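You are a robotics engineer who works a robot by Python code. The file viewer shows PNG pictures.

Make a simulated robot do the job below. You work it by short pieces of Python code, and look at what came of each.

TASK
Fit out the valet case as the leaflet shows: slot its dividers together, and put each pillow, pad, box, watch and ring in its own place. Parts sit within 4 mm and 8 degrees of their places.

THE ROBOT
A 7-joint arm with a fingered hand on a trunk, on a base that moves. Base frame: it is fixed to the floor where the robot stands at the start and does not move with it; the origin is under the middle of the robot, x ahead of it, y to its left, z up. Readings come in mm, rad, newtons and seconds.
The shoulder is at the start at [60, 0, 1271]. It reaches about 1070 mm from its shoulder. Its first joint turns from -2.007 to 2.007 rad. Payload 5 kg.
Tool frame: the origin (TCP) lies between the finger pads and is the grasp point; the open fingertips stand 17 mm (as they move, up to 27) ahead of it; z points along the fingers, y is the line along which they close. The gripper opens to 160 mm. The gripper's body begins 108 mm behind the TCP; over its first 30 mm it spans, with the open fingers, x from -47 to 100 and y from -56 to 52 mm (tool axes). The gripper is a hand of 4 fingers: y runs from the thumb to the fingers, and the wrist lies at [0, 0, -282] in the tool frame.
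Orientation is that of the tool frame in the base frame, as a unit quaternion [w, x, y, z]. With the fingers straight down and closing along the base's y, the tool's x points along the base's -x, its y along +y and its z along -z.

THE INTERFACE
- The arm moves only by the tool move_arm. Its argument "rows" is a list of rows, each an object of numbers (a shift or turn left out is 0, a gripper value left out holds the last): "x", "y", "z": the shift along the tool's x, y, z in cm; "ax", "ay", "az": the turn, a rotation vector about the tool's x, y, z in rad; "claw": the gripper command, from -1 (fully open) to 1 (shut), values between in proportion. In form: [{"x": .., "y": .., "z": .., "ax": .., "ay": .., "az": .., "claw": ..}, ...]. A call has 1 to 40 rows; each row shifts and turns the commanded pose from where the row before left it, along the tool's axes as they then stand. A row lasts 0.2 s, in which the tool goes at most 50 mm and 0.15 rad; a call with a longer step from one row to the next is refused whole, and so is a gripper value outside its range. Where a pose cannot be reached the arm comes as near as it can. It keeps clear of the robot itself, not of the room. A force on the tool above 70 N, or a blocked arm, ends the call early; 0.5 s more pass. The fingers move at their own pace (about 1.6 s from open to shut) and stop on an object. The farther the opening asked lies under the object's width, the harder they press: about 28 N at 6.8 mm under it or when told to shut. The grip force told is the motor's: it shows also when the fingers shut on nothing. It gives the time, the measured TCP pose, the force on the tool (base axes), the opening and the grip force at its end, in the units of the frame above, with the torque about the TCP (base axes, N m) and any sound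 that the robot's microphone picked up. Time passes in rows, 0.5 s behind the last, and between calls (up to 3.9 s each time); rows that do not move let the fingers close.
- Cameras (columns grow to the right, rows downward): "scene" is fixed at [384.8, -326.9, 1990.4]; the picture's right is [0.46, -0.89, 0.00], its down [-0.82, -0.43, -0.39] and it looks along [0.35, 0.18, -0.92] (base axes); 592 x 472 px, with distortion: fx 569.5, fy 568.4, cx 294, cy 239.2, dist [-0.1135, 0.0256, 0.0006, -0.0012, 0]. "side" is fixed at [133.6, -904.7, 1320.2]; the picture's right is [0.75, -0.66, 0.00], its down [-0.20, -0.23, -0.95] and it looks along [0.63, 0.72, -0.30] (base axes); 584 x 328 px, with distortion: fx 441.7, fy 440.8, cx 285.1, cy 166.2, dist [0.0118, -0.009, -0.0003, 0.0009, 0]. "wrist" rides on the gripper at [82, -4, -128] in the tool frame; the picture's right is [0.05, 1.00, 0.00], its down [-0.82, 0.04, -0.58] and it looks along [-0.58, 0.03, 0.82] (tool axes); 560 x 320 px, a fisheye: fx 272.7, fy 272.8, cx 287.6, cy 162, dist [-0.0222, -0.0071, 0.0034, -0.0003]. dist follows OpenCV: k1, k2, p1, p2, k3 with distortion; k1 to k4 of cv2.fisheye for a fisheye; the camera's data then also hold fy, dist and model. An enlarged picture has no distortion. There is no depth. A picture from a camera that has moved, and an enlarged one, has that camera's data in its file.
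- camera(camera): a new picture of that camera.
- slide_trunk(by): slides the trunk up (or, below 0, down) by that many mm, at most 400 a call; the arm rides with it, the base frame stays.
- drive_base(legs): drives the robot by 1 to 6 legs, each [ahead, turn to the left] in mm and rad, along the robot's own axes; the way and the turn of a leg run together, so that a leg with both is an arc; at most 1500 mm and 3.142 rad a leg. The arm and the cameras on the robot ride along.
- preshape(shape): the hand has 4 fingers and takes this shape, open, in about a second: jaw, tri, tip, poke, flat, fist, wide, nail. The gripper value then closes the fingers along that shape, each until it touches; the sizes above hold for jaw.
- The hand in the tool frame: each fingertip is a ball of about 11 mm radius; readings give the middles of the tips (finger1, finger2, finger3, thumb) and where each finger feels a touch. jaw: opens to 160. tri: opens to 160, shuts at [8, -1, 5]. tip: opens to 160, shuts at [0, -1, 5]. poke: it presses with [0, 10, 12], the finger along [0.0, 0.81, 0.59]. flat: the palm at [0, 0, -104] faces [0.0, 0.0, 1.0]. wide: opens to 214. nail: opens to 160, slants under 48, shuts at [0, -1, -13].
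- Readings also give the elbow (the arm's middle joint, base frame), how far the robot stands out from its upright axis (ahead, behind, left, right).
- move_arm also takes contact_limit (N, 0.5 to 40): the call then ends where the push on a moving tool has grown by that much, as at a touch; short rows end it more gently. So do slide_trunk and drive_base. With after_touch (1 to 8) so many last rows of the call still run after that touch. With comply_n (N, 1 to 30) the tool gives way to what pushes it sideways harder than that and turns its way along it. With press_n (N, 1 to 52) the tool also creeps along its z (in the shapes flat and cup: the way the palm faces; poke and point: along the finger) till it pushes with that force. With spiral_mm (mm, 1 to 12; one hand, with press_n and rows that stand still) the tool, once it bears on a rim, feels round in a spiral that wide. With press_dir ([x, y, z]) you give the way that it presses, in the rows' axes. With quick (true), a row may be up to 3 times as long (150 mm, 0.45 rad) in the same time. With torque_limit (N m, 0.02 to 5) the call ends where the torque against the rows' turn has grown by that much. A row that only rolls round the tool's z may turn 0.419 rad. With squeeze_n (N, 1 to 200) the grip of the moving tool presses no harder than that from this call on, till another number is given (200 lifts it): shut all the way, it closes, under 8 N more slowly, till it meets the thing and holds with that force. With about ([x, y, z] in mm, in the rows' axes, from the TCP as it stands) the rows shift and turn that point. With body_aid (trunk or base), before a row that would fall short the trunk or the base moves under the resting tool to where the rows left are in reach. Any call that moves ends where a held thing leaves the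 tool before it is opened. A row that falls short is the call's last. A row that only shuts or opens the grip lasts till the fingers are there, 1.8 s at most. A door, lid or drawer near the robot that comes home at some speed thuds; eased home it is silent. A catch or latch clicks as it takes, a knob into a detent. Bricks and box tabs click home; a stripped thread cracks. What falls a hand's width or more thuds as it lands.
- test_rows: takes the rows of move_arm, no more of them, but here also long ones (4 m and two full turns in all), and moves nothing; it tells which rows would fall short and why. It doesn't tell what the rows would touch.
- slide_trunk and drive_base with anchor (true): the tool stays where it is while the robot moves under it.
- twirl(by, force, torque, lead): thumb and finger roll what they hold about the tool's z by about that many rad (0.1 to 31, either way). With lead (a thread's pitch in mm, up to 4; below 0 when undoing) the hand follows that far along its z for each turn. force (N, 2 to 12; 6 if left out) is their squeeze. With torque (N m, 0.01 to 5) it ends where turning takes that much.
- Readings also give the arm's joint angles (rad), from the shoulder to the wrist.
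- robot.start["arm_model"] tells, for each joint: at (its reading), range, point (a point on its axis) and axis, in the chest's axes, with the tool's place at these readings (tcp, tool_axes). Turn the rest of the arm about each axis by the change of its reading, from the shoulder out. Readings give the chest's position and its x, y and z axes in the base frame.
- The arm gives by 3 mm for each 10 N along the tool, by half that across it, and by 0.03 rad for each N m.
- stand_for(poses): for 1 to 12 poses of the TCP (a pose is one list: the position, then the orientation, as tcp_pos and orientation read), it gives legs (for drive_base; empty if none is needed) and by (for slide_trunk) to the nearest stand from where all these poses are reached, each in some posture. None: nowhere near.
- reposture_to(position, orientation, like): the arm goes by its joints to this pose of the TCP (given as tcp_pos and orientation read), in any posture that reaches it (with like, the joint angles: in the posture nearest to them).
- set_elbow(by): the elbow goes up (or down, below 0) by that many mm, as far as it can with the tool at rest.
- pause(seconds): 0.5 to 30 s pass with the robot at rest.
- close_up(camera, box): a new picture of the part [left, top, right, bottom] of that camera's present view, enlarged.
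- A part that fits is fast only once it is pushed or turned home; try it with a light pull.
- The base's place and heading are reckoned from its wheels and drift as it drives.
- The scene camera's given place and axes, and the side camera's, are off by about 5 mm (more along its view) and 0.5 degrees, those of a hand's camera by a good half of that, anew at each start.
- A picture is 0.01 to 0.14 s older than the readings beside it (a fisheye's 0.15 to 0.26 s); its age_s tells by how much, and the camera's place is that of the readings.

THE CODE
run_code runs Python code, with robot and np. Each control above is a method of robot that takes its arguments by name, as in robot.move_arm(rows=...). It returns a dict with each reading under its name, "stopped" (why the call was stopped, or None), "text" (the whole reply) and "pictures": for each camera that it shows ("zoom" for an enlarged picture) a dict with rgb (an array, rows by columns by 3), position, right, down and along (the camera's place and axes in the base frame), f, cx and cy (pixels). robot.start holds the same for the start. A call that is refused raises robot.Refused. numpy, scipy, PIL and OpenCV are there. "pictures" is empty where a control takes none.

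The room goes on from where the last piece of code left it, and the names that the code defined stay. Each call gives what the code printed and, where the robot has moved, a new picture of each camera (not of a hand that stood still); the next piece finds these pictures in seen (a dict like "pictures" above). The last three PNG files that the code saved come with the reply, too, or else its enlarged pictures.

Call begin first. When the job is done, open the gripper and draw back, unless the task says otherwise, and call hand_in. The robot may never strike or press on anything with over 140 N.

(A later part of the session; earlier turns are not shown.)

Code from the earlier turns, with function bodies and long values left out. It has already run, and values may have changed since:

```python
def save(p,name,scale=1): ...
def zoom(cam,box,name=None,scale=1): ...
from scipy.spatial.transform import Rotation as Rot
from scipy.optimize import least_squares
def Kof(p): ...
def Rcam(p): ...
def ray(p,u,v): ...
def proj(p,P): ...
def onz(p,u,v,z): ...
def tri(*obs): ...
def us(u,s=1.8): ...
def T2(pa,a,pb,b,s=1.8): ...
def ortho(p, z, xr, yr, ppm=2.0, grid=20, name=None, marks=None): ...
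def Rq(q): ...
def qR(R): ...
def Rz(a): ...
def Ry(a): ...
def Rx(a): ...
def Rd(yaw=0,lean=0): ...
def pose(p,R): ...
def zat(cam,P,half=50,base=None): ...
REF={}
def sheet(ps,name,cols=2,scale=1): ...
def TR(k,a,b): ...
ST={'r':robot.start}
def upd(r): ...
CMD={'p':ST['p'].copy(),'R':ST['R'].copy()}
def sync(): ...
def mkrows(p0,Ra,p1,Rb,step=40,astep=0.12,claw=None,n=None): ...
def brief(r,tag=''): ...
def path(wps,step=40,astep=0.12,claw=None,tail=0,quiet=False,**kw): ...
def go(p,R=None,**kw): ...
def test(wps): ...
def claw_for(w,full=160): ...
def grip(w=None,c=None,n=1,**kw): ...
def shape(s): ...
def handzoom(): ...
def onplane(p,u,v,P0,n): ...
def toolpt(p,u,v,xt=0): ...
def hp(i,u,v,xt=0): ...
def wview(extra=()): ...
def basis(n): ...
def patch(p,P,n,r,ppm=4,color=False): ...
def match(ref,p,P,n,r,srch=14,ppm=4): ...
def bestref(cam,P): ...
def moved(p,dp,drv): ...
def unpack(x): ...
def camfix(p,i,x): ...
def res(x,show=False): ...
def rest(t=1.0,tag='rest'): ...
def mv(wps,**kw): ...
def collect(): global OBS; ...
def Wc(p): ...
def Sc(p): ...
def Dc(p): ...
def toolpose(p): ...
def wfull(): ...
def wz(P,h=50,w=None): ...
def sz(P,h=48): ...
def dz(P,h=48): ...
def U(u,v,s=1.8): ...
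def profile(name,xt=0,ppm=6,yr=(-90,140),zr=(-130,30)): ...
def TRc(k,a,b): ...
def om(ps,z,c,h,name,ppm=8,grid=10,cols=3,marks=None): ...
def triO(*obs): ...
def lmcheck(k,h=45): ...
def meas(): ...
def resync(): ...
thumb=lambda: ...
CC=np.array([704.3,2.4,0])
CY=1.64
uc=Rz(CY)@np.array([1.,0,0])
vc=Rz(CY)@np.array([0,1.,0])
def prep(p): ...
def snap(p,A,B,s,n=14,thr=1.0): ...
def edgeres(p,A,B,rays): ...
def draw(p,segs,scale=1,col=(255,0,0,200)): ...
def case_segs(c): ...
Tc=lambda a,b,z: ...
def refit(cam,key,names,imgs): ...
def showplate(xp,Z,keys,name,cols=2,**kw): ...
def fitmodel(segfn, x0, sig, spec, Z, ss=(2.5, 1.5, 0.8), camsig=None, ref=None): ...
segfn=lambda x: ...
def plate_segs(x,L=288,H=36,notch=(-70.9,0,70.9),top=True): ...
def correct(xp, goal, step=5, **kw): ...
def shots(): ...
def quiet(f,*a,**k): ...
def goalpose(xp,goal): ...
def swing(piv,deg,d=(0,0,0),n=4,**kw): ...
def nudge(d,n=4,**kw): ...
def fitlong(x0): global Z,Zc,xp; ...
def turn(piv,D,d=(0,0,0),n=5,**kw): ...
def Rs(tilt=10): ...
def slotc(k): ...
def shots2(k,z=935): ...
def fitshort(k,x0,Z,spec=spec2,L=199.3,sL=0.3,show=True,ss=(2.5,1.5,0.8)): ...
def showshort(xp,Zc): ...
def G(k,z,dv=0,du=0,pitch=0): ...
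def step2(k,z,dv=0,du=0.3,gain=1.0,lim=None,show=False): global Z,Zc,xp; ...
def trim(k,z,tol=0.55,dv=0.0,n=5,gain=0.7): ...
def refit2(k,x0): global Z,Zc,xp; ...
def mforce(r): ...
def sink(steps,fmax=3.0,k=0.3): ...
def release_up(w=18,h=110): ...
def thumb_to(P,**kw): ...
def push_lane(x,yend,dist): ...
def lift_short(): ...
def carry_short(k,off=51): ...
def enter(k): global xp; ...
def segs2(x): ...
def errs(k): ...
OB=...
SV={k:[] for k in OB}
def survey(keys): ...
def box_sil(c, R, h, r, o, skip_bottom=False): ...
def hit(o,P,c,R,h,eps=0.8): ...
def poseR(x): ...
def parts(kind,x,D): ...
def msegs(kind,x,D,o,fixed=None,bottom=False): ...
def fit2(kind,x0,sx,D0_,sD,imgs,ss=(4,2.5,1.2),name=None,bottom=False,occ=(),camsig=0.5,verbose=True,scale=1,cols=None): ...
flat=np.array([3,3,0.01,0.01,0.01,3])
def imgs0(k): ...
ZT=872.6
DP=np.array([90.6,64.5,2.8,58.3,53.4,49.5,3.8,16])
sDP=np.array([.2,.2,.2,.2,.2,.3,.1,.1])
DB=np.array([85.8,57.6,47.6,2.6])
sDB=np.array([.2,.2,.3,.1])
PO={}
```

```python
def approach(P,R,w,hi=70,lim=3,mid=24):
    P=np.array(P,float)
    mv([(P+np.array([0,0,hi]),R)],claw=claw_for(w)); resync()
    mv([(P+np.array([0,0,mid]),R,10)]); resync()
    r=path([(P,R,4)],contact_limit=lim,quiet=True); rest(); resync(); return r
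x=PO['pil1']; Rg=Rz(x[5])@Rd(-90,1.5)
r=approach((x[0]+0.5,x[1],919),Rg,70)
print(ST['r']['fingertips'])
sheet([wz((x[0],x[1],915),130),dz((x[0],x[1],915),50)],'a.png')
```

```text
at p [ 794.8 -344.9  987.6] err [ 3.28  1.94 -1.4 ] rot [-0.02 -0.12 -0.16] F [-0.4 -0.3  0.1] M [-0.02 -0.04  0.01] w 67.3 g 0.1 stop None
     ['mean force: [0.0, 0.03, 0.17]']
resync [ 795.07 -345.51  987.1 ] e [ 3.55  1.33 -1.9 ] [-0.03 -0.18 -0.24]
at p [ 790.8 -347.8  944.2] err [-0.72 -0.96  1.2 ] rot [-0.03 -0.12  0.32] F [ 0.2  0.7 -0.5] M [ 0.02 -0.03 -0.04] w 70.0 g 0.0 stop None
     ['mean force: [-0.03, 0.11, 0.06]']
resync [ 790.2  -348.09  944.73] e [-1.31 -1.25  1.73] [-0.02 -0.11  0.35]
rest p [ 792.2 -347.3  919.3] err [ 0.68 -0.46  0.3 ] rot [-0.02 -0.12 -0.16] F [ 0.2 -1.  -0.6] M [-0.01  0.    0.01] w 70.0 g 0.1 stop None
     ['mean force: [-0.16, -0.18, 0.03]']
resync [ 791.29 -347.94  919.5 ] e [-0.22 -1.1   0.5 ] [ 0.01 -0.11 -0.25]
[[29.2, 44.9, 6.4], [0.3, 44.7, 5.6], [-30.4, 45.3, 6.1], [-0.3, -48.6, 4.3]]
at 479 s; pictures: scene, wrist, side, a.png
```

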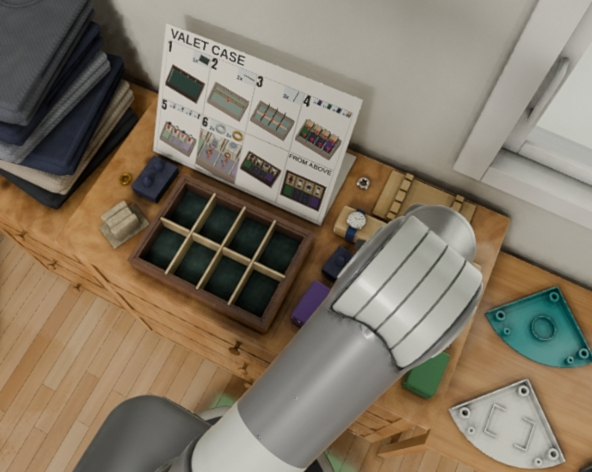

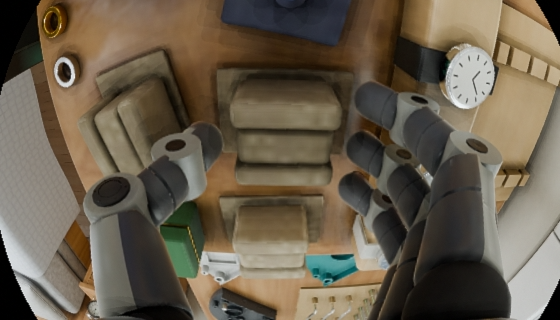

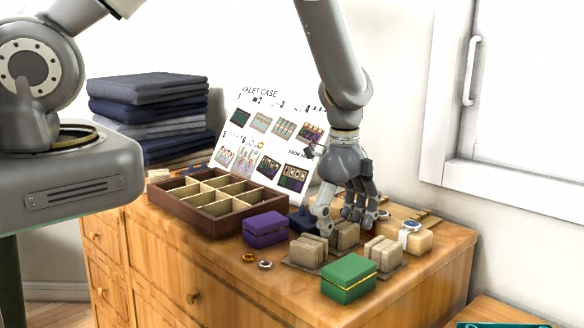

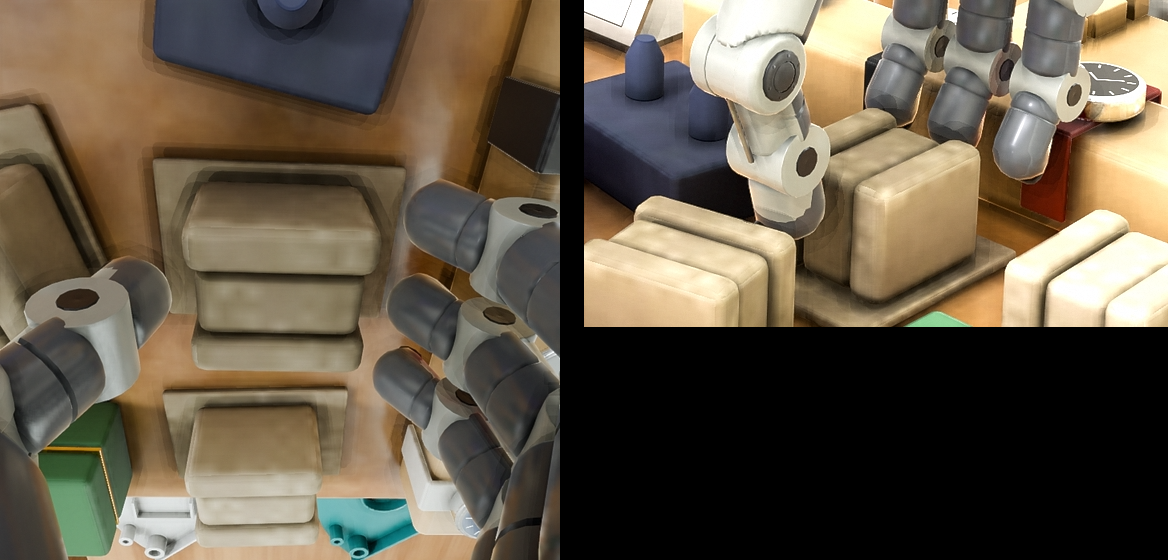

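```python
def cell(row,col):  # row +1 back, -1 front ; col 0..3 from the left
    return CC+uc*row*48.4+vc*(1.5-col)*70.9
def close_on(w0,w1,sq=12):
    grip(w0,n=2,squeeze_n=sq); r=grip(w1,n=5,squeeze_n=sq); print(r['fingertips']); return r
def lift(h=85):
    p0=CMD['p'].copy()
    r=path([(p0+np.array([0,0,12]),None,4),(p0+np.array([0,0,h]),None,15)],quiet=True); return rest()
close_on(60,49)
HELD={}
def hold(x):
    meas(); HELD['t']=ST['mR'].T@(np.array(x[:3])-ST['mp']); HELD['R']=ST['mR'].T@poseR(x)
def heldpose(p=None,R=None):
    p=ST['mp'] if p is None else p; R=ST['mR'] if R is None else R
    e=Rot.from_matrix(R@HELD['R']).as_euler('ZYX',degrees=True); return np.array([*(p+R@HELD['t']),e[2],e[1],e[0]])
def toolfor(goal):
    R=poseR(goal)@HELD['R'].T; return np.array(goal[:3])-R@HELD['t'],R
hold(PO['pil1']); lift()
c=cell(1,0); g=[c[0],c[1],940,0,0,CY]
p1,R1=toolfor(g)
mv([((770,-200,1010),R1,25),(p1+np.array([0,0,22]),R1,25)]); resync()
mv([(p1,R1,8)]); resync()
xh=heldpose(); print(xh)
def shots3(x,h=20):
    P=np.array(x[:3])+np.array([0,0,h]); return [wz(P,115),dz(P,45),sz(P,48)]
I=shots3(xh)
free=np.array([2,2,2,2,2,2])
xh,_=fit2('pil',xh,free,DP,sDP*0.3,I,name='a.png',ss=(3,2,1.2))
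```

```text
grip p [ 792.3 -347.3  919.3] err [ 1.01  0.64 -0.2 ] rot [-0.03 -0.01  0.09] F [-0.1 -0.2  0. ] M [0.   0.02 0.01] w 60.7 g 0.0 stop None
     ['mean force: [0.35, 0.07, 0.11]', "joints allow a turn about the tool's z of: [4.538, -3.316]"]
grip p [ 792.3 -347.3  919.3] err [ 1.01  0.64 -0.2 ] rot [-0.03 -0.01  0.09] F [ 1.  -0.2 -0.3] M [ 0.01 -0.03 -0.02] w 50.9 g 8.6 stop None
     ['mean force: [-0.02, -0.05, -0.14]', 'touch: [[27.8, 27.6, 5.7], [0.9, 26.2, 6.2], [-25.6, 29.0, 6.4], [-0.5, -27.9, 4.4]]', "joints allow a turn about the tool's z of: [4.538, -3.316]"]
[[30.9, 35.9, 6.7], [0.0, 34.9, 5.2], [-30.5, 35.7, 6.1], [-0.1, -37.7, 4.4]]
rest p [ 791.7 -344.8 1003.7] err [ 0.41  3.14 -0.8 ] rot [-0.03 -0.01  0.09] F [ 0.2 -0.4  0.2] M [0.01 0.   0.02] w 50.9 g 7.7 stop None
     ['mean force: [0.13, 0.05, -0.52]', 'touch: [[28.6, 28.4, 5.4], [-0.2, 26.3, 5.6], [-25.7, 28.4, 6.3], [0.3, -27.7, 4.3]]']
at p [ 748.4  108.6 1006.9] err [-1.59 -0.39 -2.  ] rot [0.04 0.09 0.23] F [ 0.4  0.1 -0.4] M [-0.01  0.    0.02] w 50.9 g 7.9 stop None
     ['mean force: [-0.28, 0.24, -0.38]', 'touch: [[28.3, 28.2, 6.4], [-0.1, 25.0, 6.6], [-25.4, 28.6, 5.5], [-0.1, -28.5, 3.9]]']
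resync [ 748.45  108.41 1007.06] e [-1.54 -0.58 -1.84] [0.05 0.11 0.2 ]
at p [749.5 112.6 986.6] err [-0.49  3.61 -0.3 ] rot [0.04 0.09 0.23] F [0.7 0.9 0. ] M [-0.03 -0.01  0.03] w 50.6 g 7.5 stop None
     ['mean force: [-0.07, 0.09, -0.57]', 'touch: [[27.7, 28.0, 6.5], [-0.1, 26.2, 5.9], [-26.4, 29.4, 6.1], [0.1, -28.1, 3.6]]']
resync [749.15 112.26 987.04] e [-0.84  3.27  0.14] [-0.07  0.09  0.22]
[748.72 113.31 940.14  -0.06   0.09   1.86]
pil pose [747.47 112.21 940.78  -0.     0.23   2.16] dims [90.63 64.48  0.13 58.3  53.4  49.51  3.8  16.  ] n 138 inl 0.88
at 493 s; pictures: scene, wrist, side, a.png
```

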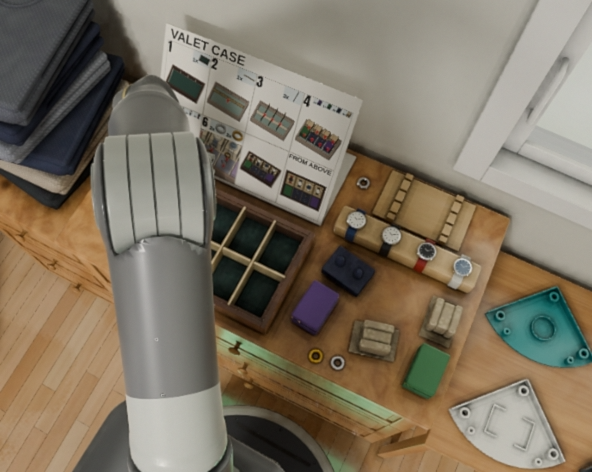

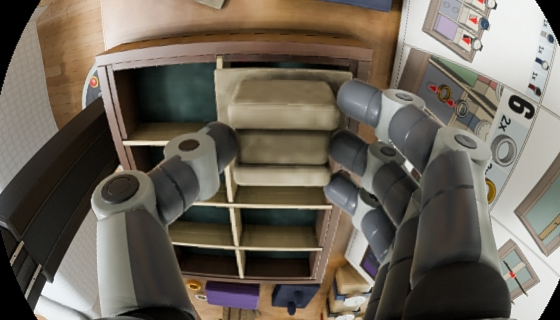

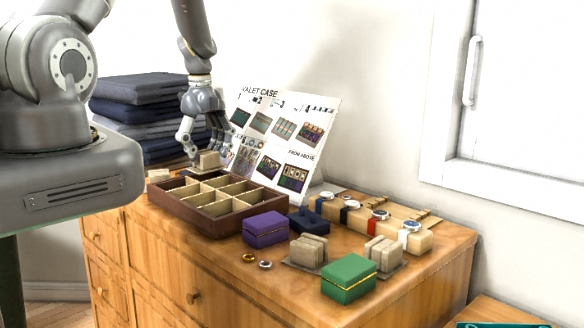

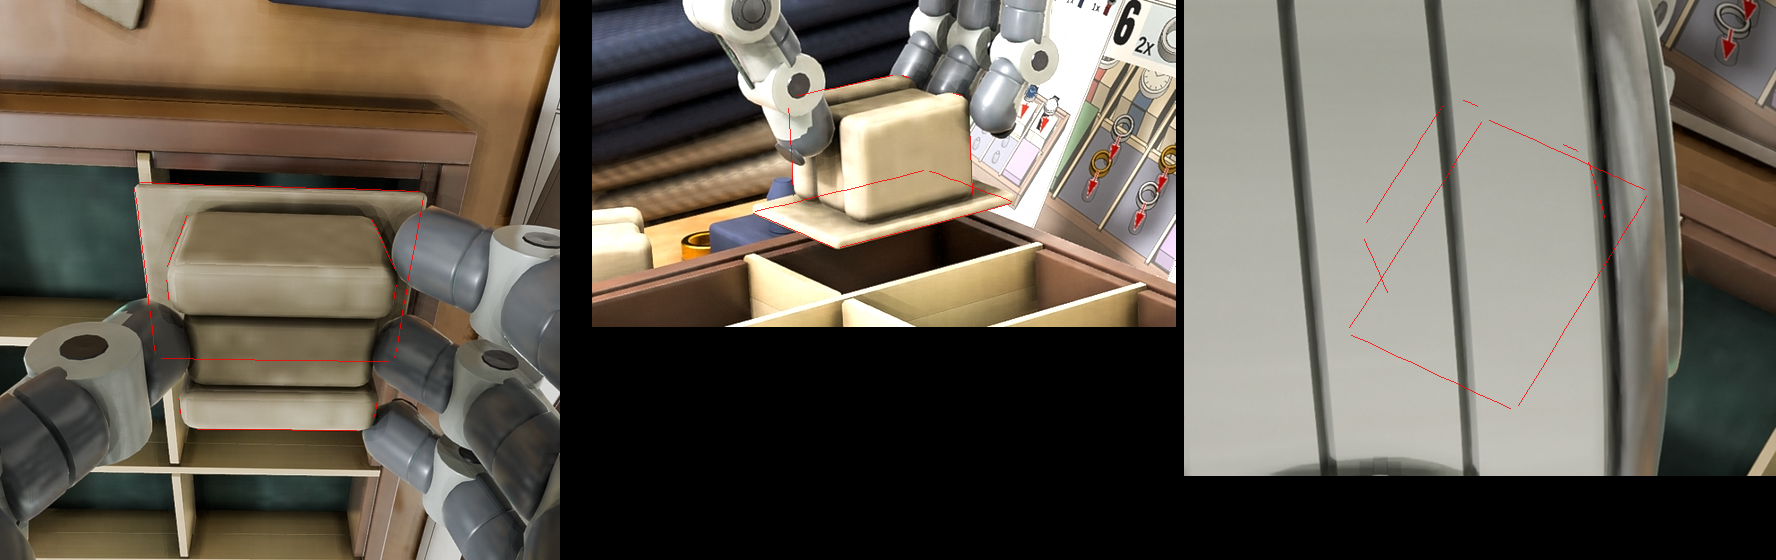

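```python
RC=Rz(CY)
def cbox(a,b,ha,hb,z0=886,z1=922.1): return (Tc(a,b,(z0+z1)/2),RC,np.array([ha,hb,(z1-z0)/2]),0.01)
DIV=[cbox(0.3,0,2,143)]+[cbox(0,k*70.9,98,2) for k in(-1,0,1)]
WALL=[cbox(s*105.6,0,4.9,155.6,874) for s in(-1,1)]+[cbox(0,s*150.7,110.5,4.9,874) for s in(-1,1)]
PLACED=[]
def fingerocc():
    tp,tR=ST['mp'],ST['mR']; out=[]
    for i,f in enumerate(ST['r']['fingertips']):
        f=np.array(f); s=-1 if i==3 else 1
        for c,h in((f,(12,12,12)),(f+np.array([0,s*12,-16]),(14,16,14)),(np.array([f[0],s*(38+abs(f[1])*0.62)-s*8,-36]),(14,18,14)),(np.array([f[0],s*(42+abs(f[1])*0.55),-55]),(15,18,16)),(np.array([f[0],s*(40+abs(f[1])*0.25),-85]),(14,18,22))):
            out.append((tp+tR@c,tR,np.array(h,float),0))
    return out
def loc(p,occ=(),ss=(2.5,1.2),show=None,sig=(0.8,2.0)):
    prep(p); x=np.zeros(6); ed=[]; occ=list(occ)+PLACED
    def rs(x):
        q=moved(p,x[:3],x[3:]/1000)
        return np.concatenate([edgeres(q,A,B,ra)/0.35 for A,B,ra in ed]+[x[:3]/sig[0],x[3:]/sig[1]])
    segs=[]
    for i,(c,R,h,r) in enumerate(DIV+WALL):
        for k,(A,B) in box_sil(c,R,h,r,np.array(p['position'])).items():
            if min(A[2],B[2])<921 or np.linalg.norm(B-A)<50: continue
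            if i>=4 and np.linalg.norm(((A+B)/2-CC)[:2])<np.linalg.norm((c-CC)[:2]): continue   # only outer rim edges
            m=int(np.linalg.norm(B-A)/10)
            for t in range(m):
                a,b=A+(B-A)*t/m,A+(B-A)*(t+1)/m
                if ((a-p['position'])@Rcam(p)[2])<30: continue
                if any(hit(p['position'],q,c2,R2,h2+1) for c2,R2,h2,_ in occ for q in(a,b)): continue
                if i<4 and any(np.all(np.abs(R2.T@((a+b)/2-c2))[:2]<h2[:2]+6) for j,(c2,R2,h2,_) in enumerate(DIV+WALL) if j!=i): continue
                segs.append((a,b))
    for s in ss:
        ed.clear(); q=moved(p,x[:3],x[3:]/1000)
        for a,b in segs:
            ra=snap(q,a,b,s,n=2,thr=2)
            if len(ra): ed.append((a,b,ra))
        if len(ed)<4: print('loc: too few'); return p
        x=least_squares(rs,x,loss='cauchy',f_scale=1.5).x
    r=rs(x)[:-6]*0.35; q=moved(p,x[:3],x[3:]/1000)
    print('loc',x,'n',len(r),'inl',round(float((abs(r)<0.5).mean()),2))
    q['_segs']=[(a,b) for a,b,_ in ed]
    return q
_msegs=msegs
def msegs(kind,x,D,o,fixed=None,bottom=False):
    if kind!='pil' or not bottom: return _msegs(kind,x,D,o,fixed,bottom)
    S,P=_msegs(kind,x,D,o,fixed,False); S={k:v for k,v in S.items() if k[0]>0}
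    for k,v in box_sil(*P[0],o).items():
        if k[0]!=2: S[(0,)+k]=v
    return S,P
def fitheld(kind,x0,D,imgs,occ=(),ss=(3,2,1.2),sx=(2,2,1,1.5,1.5,2),name=None,bottom=True):
    x0=np.array(x0,float); x=x0.copy(); ed=[]; sx=np.array(sx,float)
    for p in imgs: prep(p)
    def rs(x):
        out=[]; cache={}
        for j,k,A0,B0,ra in ed:
            if j not in cache: cache[j]=msegs(kind,x,D,imgs[j]['position'],bottom=bottom)[0]
            out.append(edgeres(imgs[j],*cache[j].get(k,(A0,B0)),ra)/(0.3 if j==0 else 0.9))
        return np.concatenate(out+[(x-x0)/sx])
    for s in ss:
        ed.clear(); used=[[] for p in imgs]
        for j,p in enumerate(imgs):
            S,P=msegs(kind,x,D,p['position'],bottom=bottom)
            body=[(np.array(x[:3])+poseR(x)@np.array([0,0,D[5]/2+2]),poseR(x),np.array([D[3]/2+1,D[4]/2+1,D[5]/2-1]),0)] if kind=='pil' else []
            for k,(A,B) in S.items():
                m=max(1,int(np.linalg.norm(B-A)/7)); ra=[]
                o2=list(occ)+PLACED+DIV+WALL+(body if k[0]==0 else [(c,R,h-1.5,0) for i,(c,R,h,r) in enumerate(P) if i not in(0,k[0])])
                for t in range(m):
                    a,b=A+(B-A)*t/m,A+(B-A)*(t+1)/m
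                    if any(hit(p['position'],q,c,R,h) for c,R,h,_ in o2 for q in (a,b)): continue
                    r_=snap(p,a,b,s,n=2,thr=1.5)
                    if len(r_): ra.append(r_); used[j].append((a,b))
                if ra: ed.append((j,k,A,B,np.concatenate(ra)))
        x=least_squares(rs,x,loss='cauchy',f_scale=1.5,max_nfev=15).x
    r=rs(x)[:-6]
    print(kind,'held',x,'n',[2*len(u) for u in used],'inl',round(float((abs(r)<1.7).mean()),2))
    if name: sheet([draw(dict(p,rgb=draw(p,u)),p.get('_segs',[]),col=(0,255,255,200)) for p,u in zip(imgs,used)],name,len(imgs))
    return x
def look(kind,D,x0,name='a.png',h=20,scene=False,zs=120,**kw):
    P=np.array(x0[:3])+np.array([0,0,h]); fo=fingerocc(); own=[(c,R,hh+2,0) for c,R,hh,_ in parts(kind,x0,D)]
    if kind=='pil': own.append((np.array(x0[:3])+poseR(x0)@np.array([0,0,25]),poseR(x0),np.array([31,29,26.]),0))
    I=[loc(wz(P,zs),fo+own),loc(dz(P,50),fo+own,sig=(1.5,0.5))]
    ST['I']=I
    return fitheld(kind,x0,D,I,fo,name=name,**kw)
def cerr(x,c): d=np.array(x[:3])-c; return np.array([d@uc,d@vc,((x[5]-CY+90)%180)-90])
xh=look('pil',DP,heldpose()); print(cerr(xh,c))
```

```text
loc [ 0.44 -0.57 -1.79 -1.34 -0.55 -1.1 ] n 59 inl 1.0
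loc [ 0.87 -0.32  0.22  0.17  0.86 -0.04] n 111 inl 1.0
pil held [748.21 111.6  939.81  -1.69   0.53   1.93] n [52, 52] inl 0.99
[-1.38  1.55  0.29]
at 493 s; pictures: a.png
```

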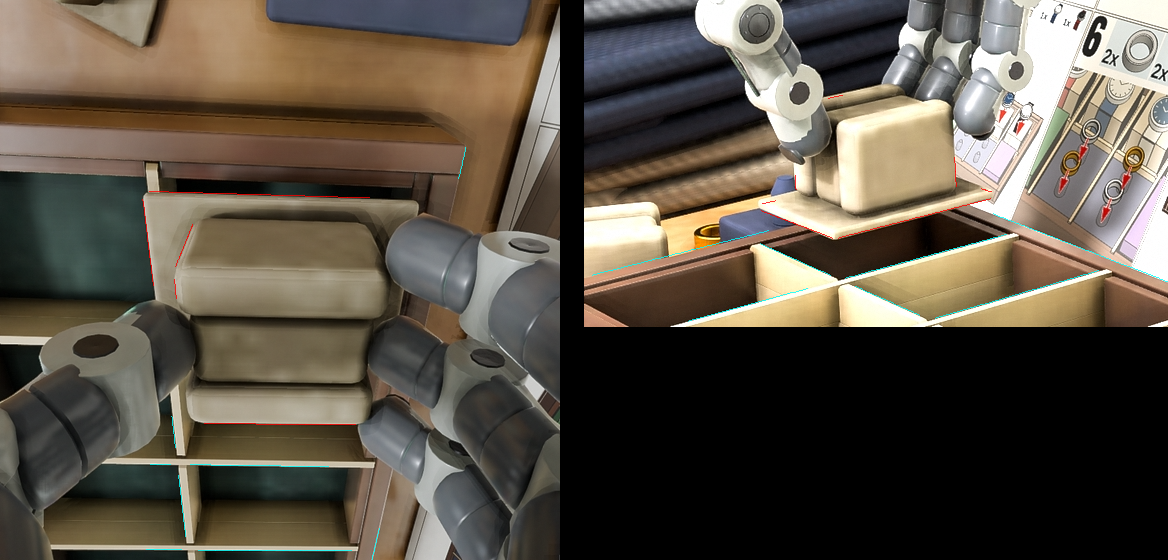

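```python
def shift_to(xh,goal,gain=1.0,step=3,tilt=True):
    g=np.array(goal,float); g[5]=xh[5]-(((xh[5]-g[5]+90)%180)-90)
    g2=np.array(xh)+gain*(g-np.array(xh)); g2[2]=g[2]
    if not tilt: g2[3:5]=xh[3:5]
    p1,R1=goalpose(xh,g2); r=path([(p1,R1,step)],quiet=True); rest(0.8); meas(); return g2
def trim3(kind,D,xh,c,z,tol=(0.6,0.6,0.5),n=5,**kw):
    for i in range(n):
        e=cerr(xh,c); print('  err',e,'z',round(xh[2],1))
        if np.all(np.abs(e)<tol) and abs(xh[2]-z)<1.6: return xh,True
        far=abs(xh[2]-z)>4
        g=shift_to(xh,[c[0],c[1],z,0,0,CY],1.0 if far else 0.7,tilt=far)
        xh=look(kind,D,g,**kw)
    e=cerr(xh,c); print('  err',e); return xh,bool(np.all(np.abs(e)<tol))
xh,ok=trim3('pil',DP,xh,c,925); print(ok)
```

```text
err [-1.38  1.55  0.29] z 939.8
rest p [751.1 108.9 974. ] err [ 0.92 -0.45  1.77] rot [-0.36  0.09 -0.15] F [0.7 0.7 0.1] M [ 0.   -0.04  0.04] w 50.6 g 7.4 stop None
     ['mean force: [-0.02, 0.09, -0.67]', 'touch: [[27.6, 28.9, 5.8], [-0.6, 25.9, 5.7], [-26.6, 29.2, 5.9], [0.5, -28.7, 3.9]]']
loc [ 0.01 -0.34 -0.7   0.47  0.52  0.39] n 34 inl 1.0
loc [ 1.25 -0.41  0.14  0.29  0.9   0.08] n 104 inl 0.99
pil held [749.56 108.8  923.64   2.94  -0.41   1.61] n [54, 52] inl 0.99
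  err [-0.12 -1.28 -0.03] z 923.6
rest p [752.1 111.  973.5] err [ 1.86  0.75 -0.09] rot [-0.36  0.09 -0.17] F [-1.2 -0.3  0.5] M [-0.02  0.02 -0.01] w 50.6 g 7.3 stop None
     ['mean force: [0.16, 0.14, -0.55]', 'touch: [[28.3, 28.1, 5.6], [-0.3, 26.4, 6.2], [-26.0, 28.4, 5.4], [-0.2, -27.4, 3.6]]']
loc [-0.49 -0.88 -0.54  0.11  1.54  0.5 ] n 36 inl 1.0
loc [ 1.25 -0.41  0.14  0.3   0.91  0.08] n 106 inl 0.99
pil held [747.08 110.32 923.88   6.18   2.15   1.12] n [54, 40] inl 0.93
  err [-2.55  0.3  -0.52] z 923.9
rest p [752.3 109.1 975.4] err [ 0.27 -1.01  0.69] rot [-0.36  0.09 -0.53] F [-0.7 -0.1 -1. ] M [-0.01  0.    0.03] w 50.6 g 7.2 stop None
     ['mean force: [-0.27, 0.04, -0.44]', 'touch: [[28.1, 28.3, 5.8], [-0.3, 25.7, 5.9], [-25.9, 28.7, 5.9], [-0.4, -28.4, 3.7]]']
loc [-1.12 -0.89 -0.47  0.11  1.69 -0.13] n 34 inl 1.0
loc [ 1.09 -0.59  0.24  0.24  0.85  0.12] n 110 inl 0.99
pil held [751.75 110.91 924.87   8.14   1.19   1.12] n [50, 30] inl 0.95
  err [ 2.14  0.76 -0.52] z 924.9
rest p [751.  109.3 975.8] err [ 0.45 -0.24  0.96] rot [-0.45  0.   -0.42] F [ 0.3  0.6 -0.7] M [ 0.01 -0.01  0.  ] w 50.6 g 7.6 stop None
     ['mean force: [0.37, -0.11, -0.64]', 'touch: [[27.1, 27.9, 6.5], [0.1, 26.3, 6.2], [-26.2, 29.3, 6.1], [0.6, -27.6, 3.3]]']
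loc [-0.06 -0.01 -1.21  1.05  0.07 -0.14] n 32 inl 1.0
loc [ 1.   -0.59  0.24  0.19  0.73  0.12] n 111 inl 0.99
pil held [747.45 110.48 925.05   9.27   2.54   1.3 ] n [50, 38] inl 0.96
  err [-2.18  0.45 -0.34] z 925.1
rest p [753.8 108.5 975.4] err [ 1.71 -0.78  0.61] rot [-0.45  0.   -0.66] F [-0.9  0.8 -0.5] M [-0.03 -0.01 -0.01] w 50.6 g 7.4 stop None
     ['mean force: [0.05, 0.02, -0.5]', 'touch: [[28.1, 28.4, 6.0], [-0.3, 26.4, 6.3], [-25.8, 29.6, 6.6], [-0.6, -28.3, 4.1]]']
loc [ 0.01 -0.92 -0.59  0.46  0.03 -1.33] n 32 inl 1.0
loc [ 1.1  -0.62  0.33  0.19  0.89  0.17] n 113 inl 0.98
pil held [751.87 110.34 925.11   8.57   0.96   1.74] n [50, 26] inl 0.93
  err [2.24 0.18 0.1 ]
False
at 500 s; pictures: scene, wrist, side, a.png
```

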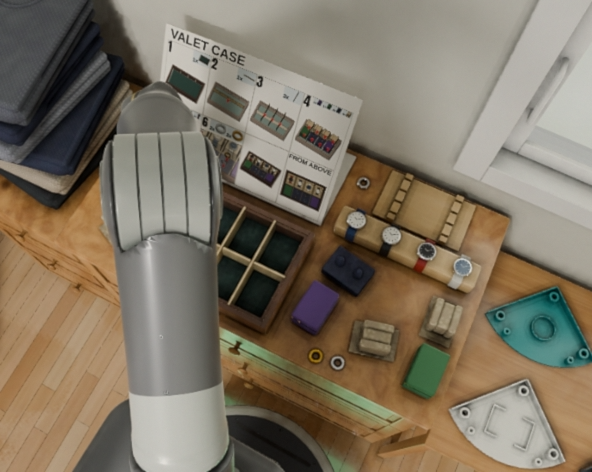

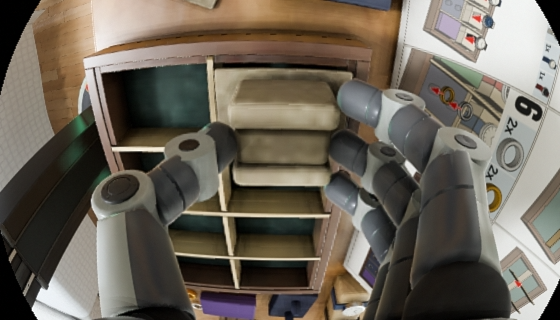

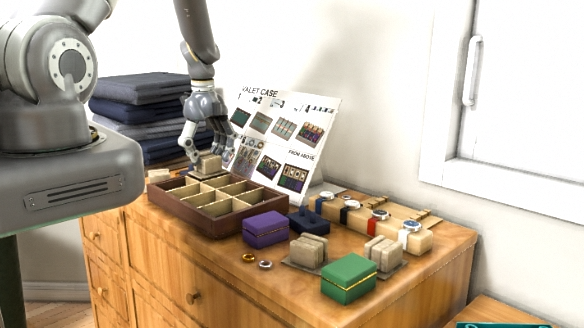

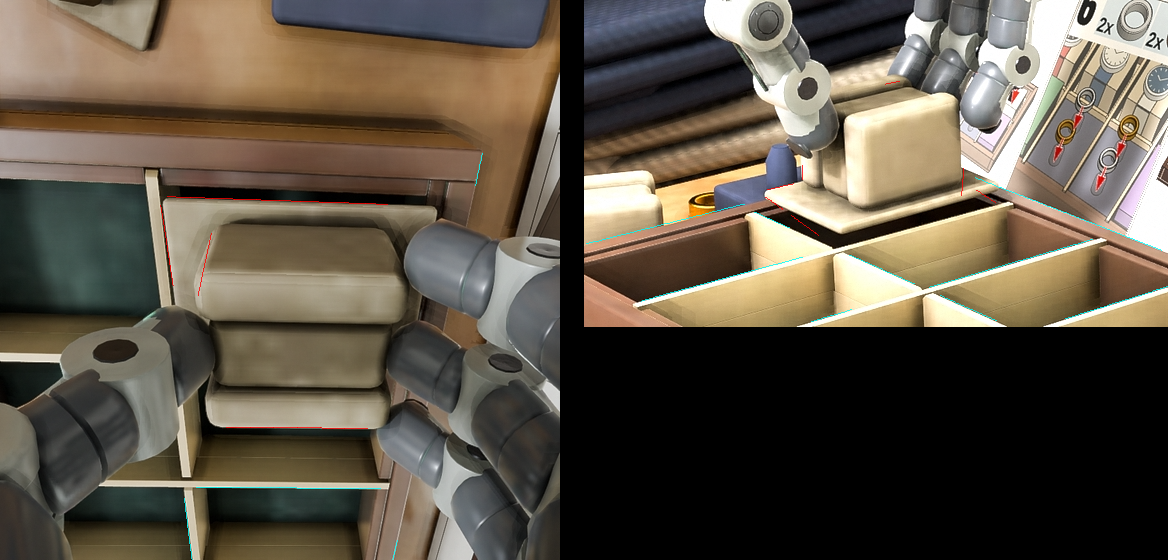

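```python
def camframe(p): return np.array(p['position']),Rcam(p).T
def setheld_cam(x,p):
    o,R=camframe(p); HELD['ct']=R.T@(np.array(x[:3])-o); HELD['cR']=R.T@poseR(x)
def held_from(p):
    o,R=camframe(p); e=Rot.from_matrix(R@HELD['cR']).as_euler('ZYX',degrees=True); return np.array([*(o+R@HELD['ct']),e[2],e[1],e[0]])
def ownocc(kind,x0,D):
    own=[(c,R,hh+2,0) for c,R,hh,_ in parts(kind,x0,D)]
    if kind=='pil': own.append((np.array(x0[:3])+poseR(x0)@np.array([0,0,25]),poseR(x0),np.array([31,29,26.]),0))
    if kind=='pad': own.append((np.array(x0[:3])+poseR(x0)@np.array([0,0,40]),poseR(x0),np.array([32,10,14.]),0))
    return own
def learn(kind,D,name='a.png',**kw):
    x=look(kind,D,heldpose(),name=name,**kw); setheld_cam(x,ST['I'][0]); return x
def track(kind,D,name='a.png',zs=150):
    w=Wc(ST['w']); x0=held_from(w)
    p=loc(wz(x0[:3]+np.array([0,0,15]),zs),fingerocc()+ownocc(kind,x0,D)); x=held_from(p)
    if name:
        S=list(msegs(kind,x,D,p['position'],bottom=True)[0].values())
        sheet([draw(dict(p,rgb=draw(p,S)),p.get('_segs',[]),col=(0,255,255,200)),dz(x[:3]+np.array([0,0,10]),36)],name,2)
    return x
def trim3(kind,D,xh,c,z,tol=(0.6,0.6,0.5),n=6,**kw):
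    for i in range(n):
        e=cerr(xh,c); print('  err',e,'z',round(xh[2],1),'tilt',xh[3:5])
        if np.all(np.abs(e)<tol) and abs(xh[2]-z)<1.8: return xh,True
        far=abs(xh[2]-z)>4
        quiet(shift_to,xh,[c[0],c[1],z,0,0,CY],1.0 if far else 0.6,tilt=far)
        xh=quiet(track,kind,D,**kw)
    e=cerr(xh,c); print('  err',e); return xh,bool(np.all(np.abs(e)<tol))
mv([(CMD['p']+np.array([0,0,14]),None,5)]); resync()
print(heldpose()); xh=learn('pil',DP,name='b.png')
xh,ok=trim3('pil',DP,xh,c,925); print(ok)
```

```text
at p [753.1 109.9 988.4] err [ 1.01  0.62 -0.39] rot [-0.45  0.   -0.66] F [-0.1 -0.4 -1.4] M [-0.03 -0.02  0.02] w 50.6 g 7.5 stop None
     ['mean force: [0.14, -0.04, -0.38]', 'touch: [[28.0, 28.0, 5.5], [0.3, 25.7, 5.4], [-26.0, 28.4, 5.9], [-0.4, -28.3, 3.7]]']
resync [752.69 109.64 988.14] e [ 0.6   0.36 -0.65] [-0.34  0.06 -0.61]
[752.59 111.81 941.27   1.29  -0.36   1.93]
loc [ 0.3  -1.5  -0.72  0.52 -0.27 -0.4 ] n 36 inl 1.0
loc [ 0.82 -0.36  0.25  0.16  0.77 -0.01] n 113 inl 0.98
pil held [751.61 109.72 941.23   0.21   0.32   2.09] n [50, 56] inl 0.94
  err [ 1.96 -0.42  0.45] z 941.2 tilt [0.21 0.32]
  err [-0.35 -0.78  0.41] z 925.3 tilt [-0.   -0.17]
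  err [-0.11 -0.43 -0.1 ] z 925.0 tilt [-0.02 -0.12]
True
at 506 s; pictures: scene, wrist, side, b.png, a.png
```

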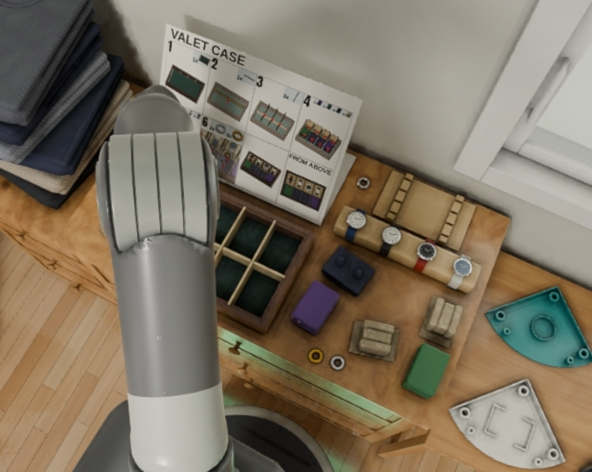

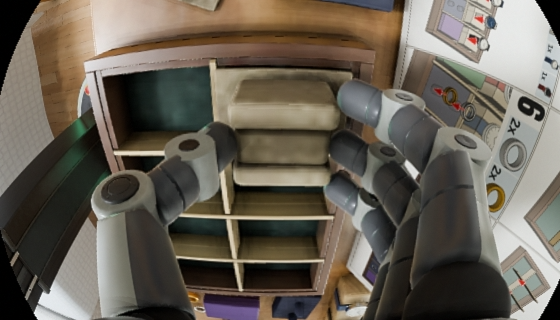

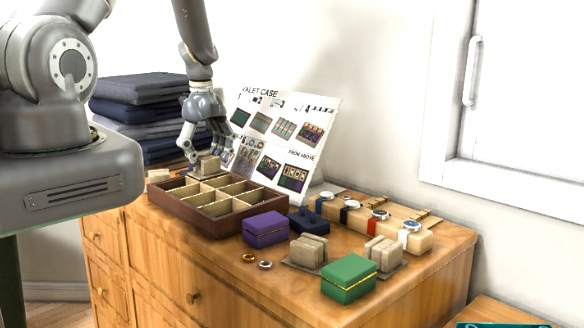

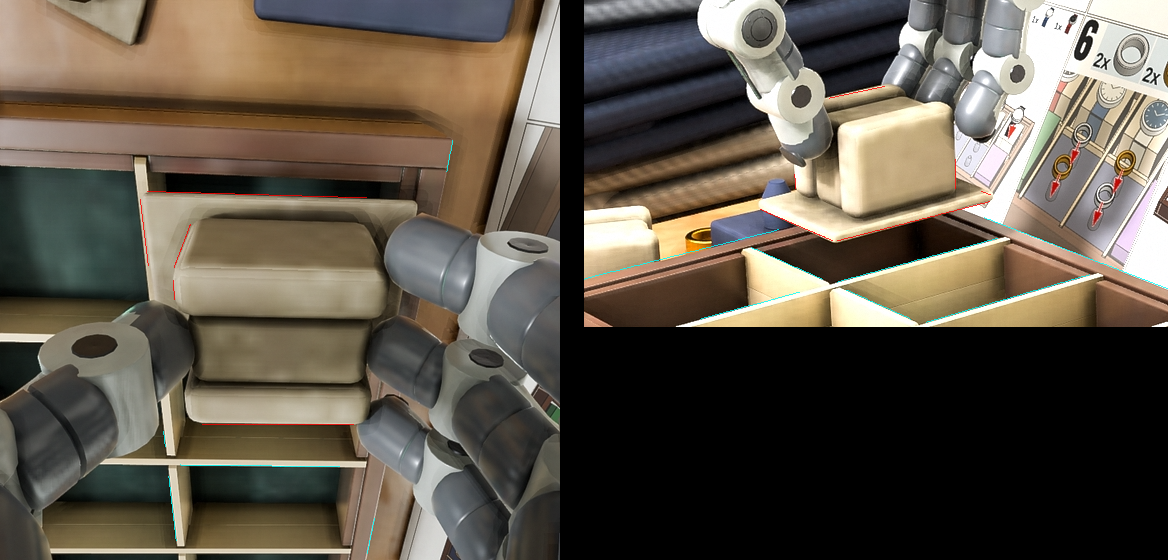

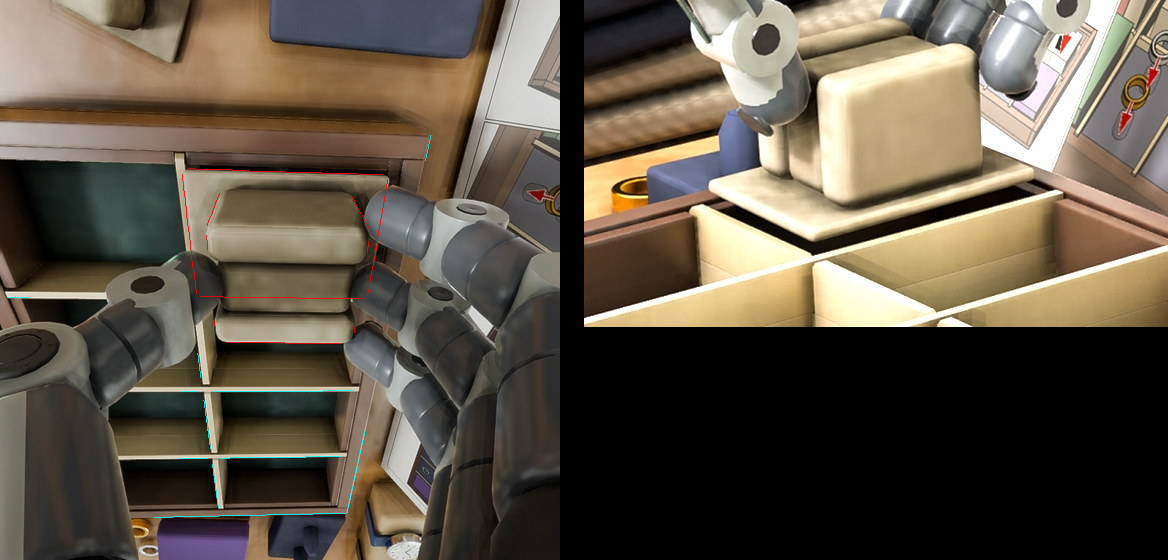

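```python
ok=sink([3,3,3],fmax=0.8); rest(); meas(); xh=track('pil',DP); print(ok,xh,cerr(xh,c))
```

```text
sink 3 [750.1 109.7 971.2] F [ 0.41 -0.04 -0.13] M [0.0, 0.01, 0.01] None
sink 6 [749.7 110.1 970. ] F [0.85 0.28 2.64] M [-0.07, 0.09, 0.0] None
rest p [749.7 110.1 970. ] err [-0.95 -0.54  4.38] rot [0.26 0.11 0.16] F [0.6 0.9 2.6] M [-0.06  0.14 -0.02] w 50.7 g 6.8 stop None
     ['mean force: [0.34, 0.52, 2.95]', 'touch: [[26.8, 27.9, 5.4], [0.6, 25.9, 6.3], [-25.4, 29.3, 6.8], [0.2, -28.0, 4.7]]']
loc [ 0.49 -0.37 -4.39 -9.73 -0.87 -0.2 ] n 120 inl 0.91
False [748.96 109.   918.88  -0.31   0.12   1.5 ] [-0.71 -1.07 -0.14]
at 510 s; pictures: scene, wrist, side, a.png
```

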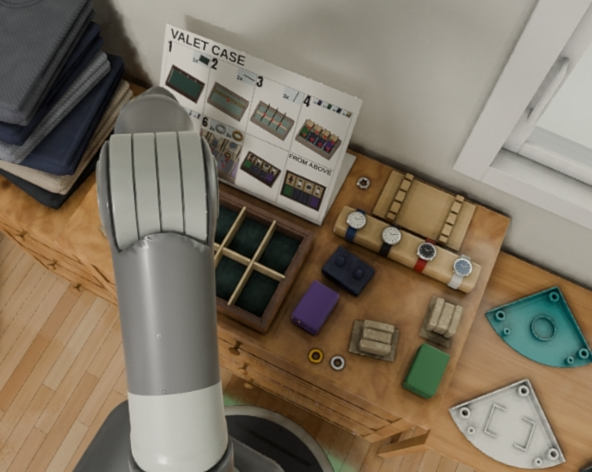

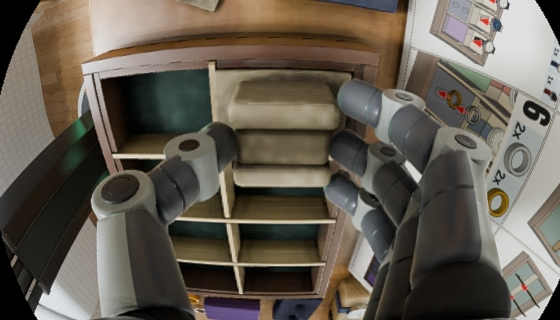

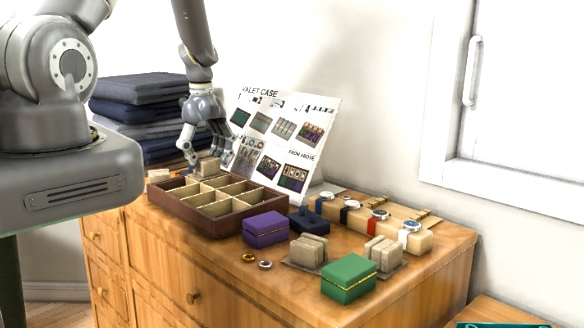

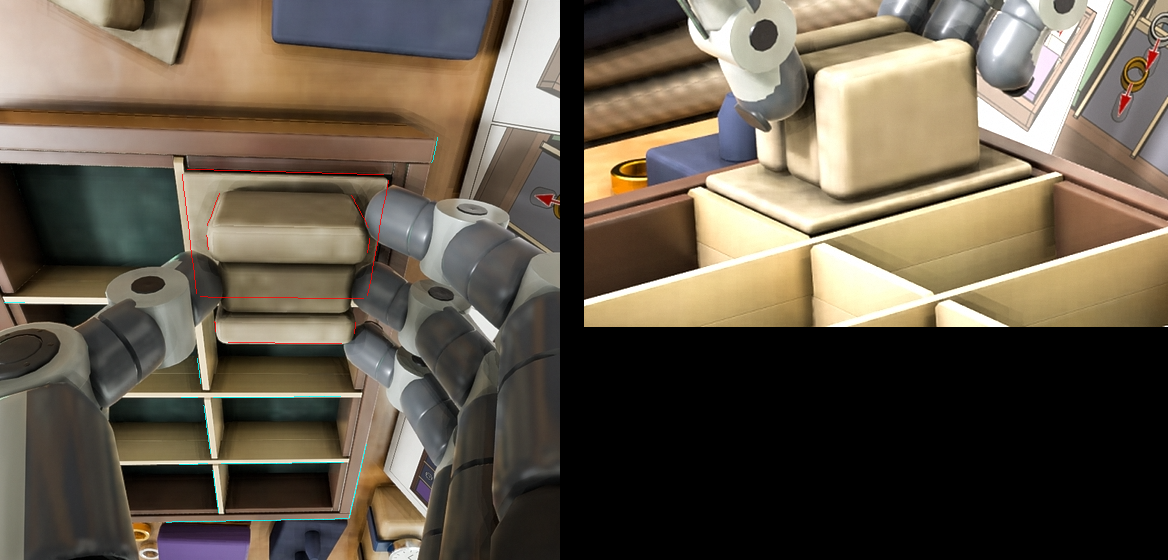

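```python
def wrench(t=1.0):
    Fs=[];Ms=[]
    for i in range(3):
        r=upd(robot.pause(seconds=0.5)); Fs.append(mforce(r)); Ms.append(r['moment'])
    return np.mean(Fs,0),np.mean(Ms,0)
def feel_in(W,dz,depth=8,tries=6,stepxy=1.2):
    # W: weight (N); dz: how far the contact plane lies under the TCP; go down by depth, shifting away from any catch
    zgoal=CMD['p'][2]-depth
    for t in range(tries):
        caught=False
        while CMD['p'][2]>zgoal+0.01:
            s=min(2.0,CMD['p'][2]-zgoal)
            if not quiet(sink,[s],fmax=0.9-W): caught=True; break
        if not caught: print('in; F',mforce(ST['r'])); return True
        F,M=wrench(); F=F+np.array([0,0,W]); rz=-dz/1000
        if F[2]<0.7: continue
        ry=(M[0]+rz*F[1])/F[2]*1000; rx=(rz*F[0]-M[1])/F[2]*1000
        a,b=np.array([rx,ry,0])@uc,np.array([rx,ry,0])@vc
        d=-uc*np.clip(a/35,-1,1)*stepxy-vc*np.clip(b/25,-1,1)*stepxy
        print('caught at z',ST['p'][2],'F',F,'at',round(a),round(b),'shift',d)
        quiet(nudge,(0,0,1.5+0.4*F[2]),n=2); quiet(nudge,d,n=3)
    return False
nudge((0,0,3),n=2); nudge((1.3,1.0,0),n=3)
ok=feel_in(0.55,46,depth=9); rest(); meas(); print(ok,heldpose())
xh=track('pil',DP); print(xh,cerr(xh,c))
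```

```text
nudge p [749.4 110.8 971.4] err [-1.25  0.16  2.78] rot [0.34 0.03 0.16] F [ 0.5 -0.1  0. ] M [ 0.03 -0.01  0.  ] w 50.6 g 7.1 stop None
     ['touch: [[28.0, 28.3, 6.2], [0.1, 25.9, 6.7], [-26.0, 29.5, 5.8], [-0.5, -28.2, 3.7]]', "joints allow a turn about the tool's z of: [3.84, -4.014]"]
nudge p [751.  111.5 970.7] err [-0.95 -0.14  2.08] rot [ 0.42 -0.05  0.17] F [ 0.8  0.  -0.3] M [-0.02  0.03  0.02] w 50.6 g 7.3 stop None
     ['touch: [[29.0, 28.7, 6.1], [-0.2, 26.0, 6.1], [-25.9, 29.6, 6.4], [-0.1, -28.1, 4.1]]', "joints allow a turn about the tool's z of: [3.84, -4.014]"]
caught at z 967.2 F [0.78 0.19 2.67] at -2 9 shift [ 0.08 -0.44  0.  ]
caught at z 967.6 F [-0.25  1.05  3.1 ] at 13 -6 shift [-0.46  0.29  0.  ]
caught at z 966.7 F [-0.32 -0.41  3.01] at -2 -9 shift [0.06 0.44 0.  ]
caught at z 966.0 F [-0.01  0.02  1.64] at -31 43 shift [ 1.1  -1.17  0.  ]
caught at z 967.1 F [-0.41  0.    3.34] at 10 -1 shift [-0.33  0.05  0.  ]
caught at z 967.1 F [ 0.1  -0.29  3.15] at -2 -4 shift [0.05 0.21 0.  ]
rest p [753.3 111.3 967.4] err [0.5  0.26 1.02] rot [ 0.42 -0.05  0.17] F [-0.1  0.4 -0.6] M [-0.03  0.05  0.04] w 50.6 g 7.4 stop None
     ['mean force: [0.33, -0.03, -0.24]', 'touch: [[27.6, 28.0, 5.8], [-0.7, 26.2, 5.7], [-26.4, 27.8, 6.1], [0.1, -27.9, 4.0]]']
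False [752.85 112.52 921.04   1.42  -0.76   1.39]
loc [-0.9  -0.27 -3.54 -3.72 -1.05  3.16] n 130 inl 0.95
[750.82 110.08 919.26  -0.    -0.16   1.73] [ 1.18 -0.04  0.09]
at 541 s; pictures: scene, wrist, side, a.png
```

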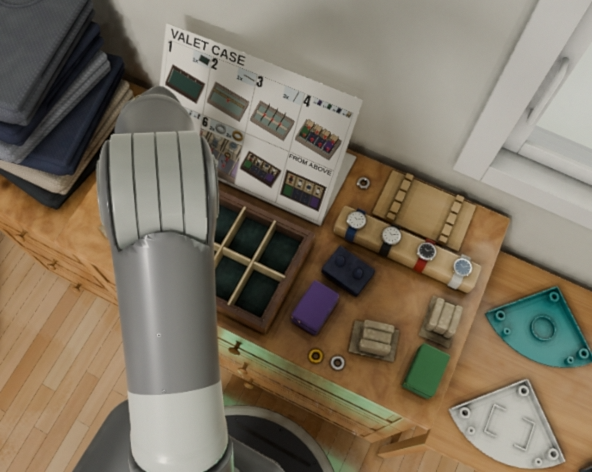

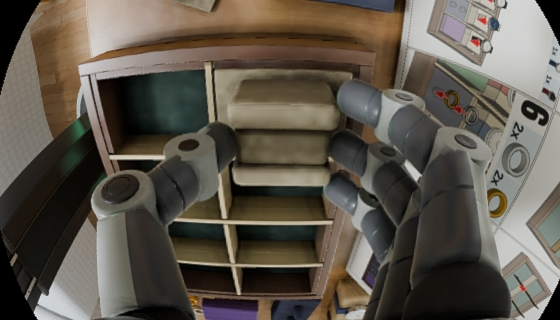

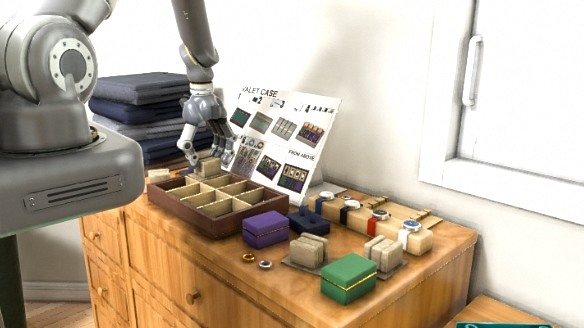

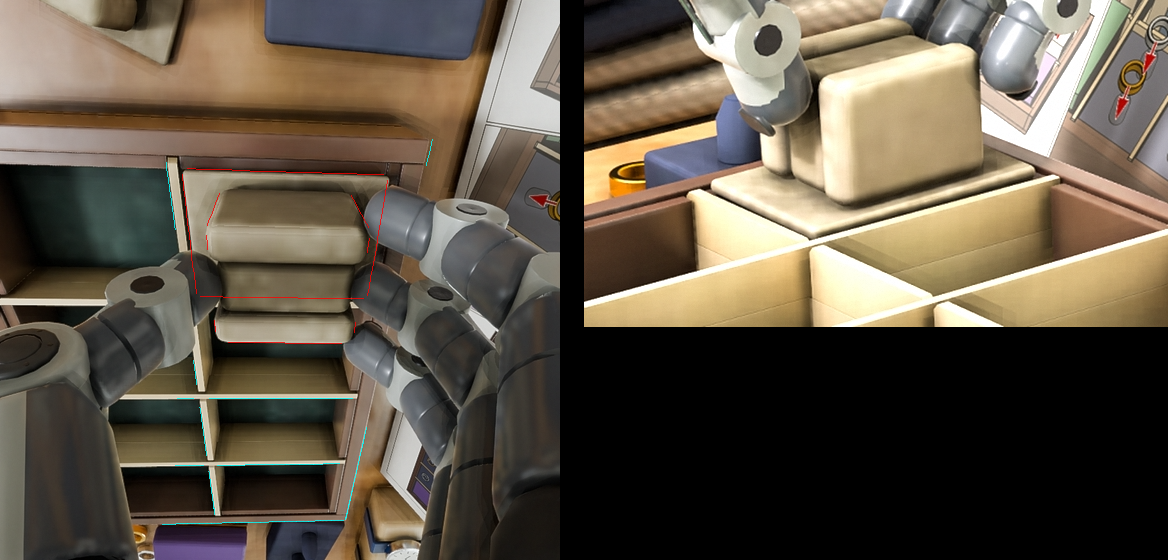

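```python
import inspect
print(CMD, cell(1,0))
```

```text
{'p': array([752.8 , 111.04, 966.38]), 'R': array([[-0.02,  1.  ,  0.04],
       [ 1.  ,  0.02,  0.02],
       [ 0.02,  0.04, -1.  ]])} [749.64 110.09   0.  ]
at 541 s; pictures: none, as the robot has not moved
```

```python
meas(); c=cell(1,0); xh=track('pil',DP,name='a.png'); print(xh,cerr(xh,c))
w=Wc(ST['w']); save(w,'b.png',2)
sheet([sz(c+np.array([0,0,920]),30),dz(c+np.array([0,0,925]),30)],'c.png',2)
```

```text
loc [-0.89 -0.27 -3.52 -3.67 -1.06  3.14] n 130 inl 0.95
[750.82 110.09 919.28   0.    -0.16   1.73] [ 1.19 -0.04  0.09]
at 541 s; pictures: a.png, b.png, c.png
```

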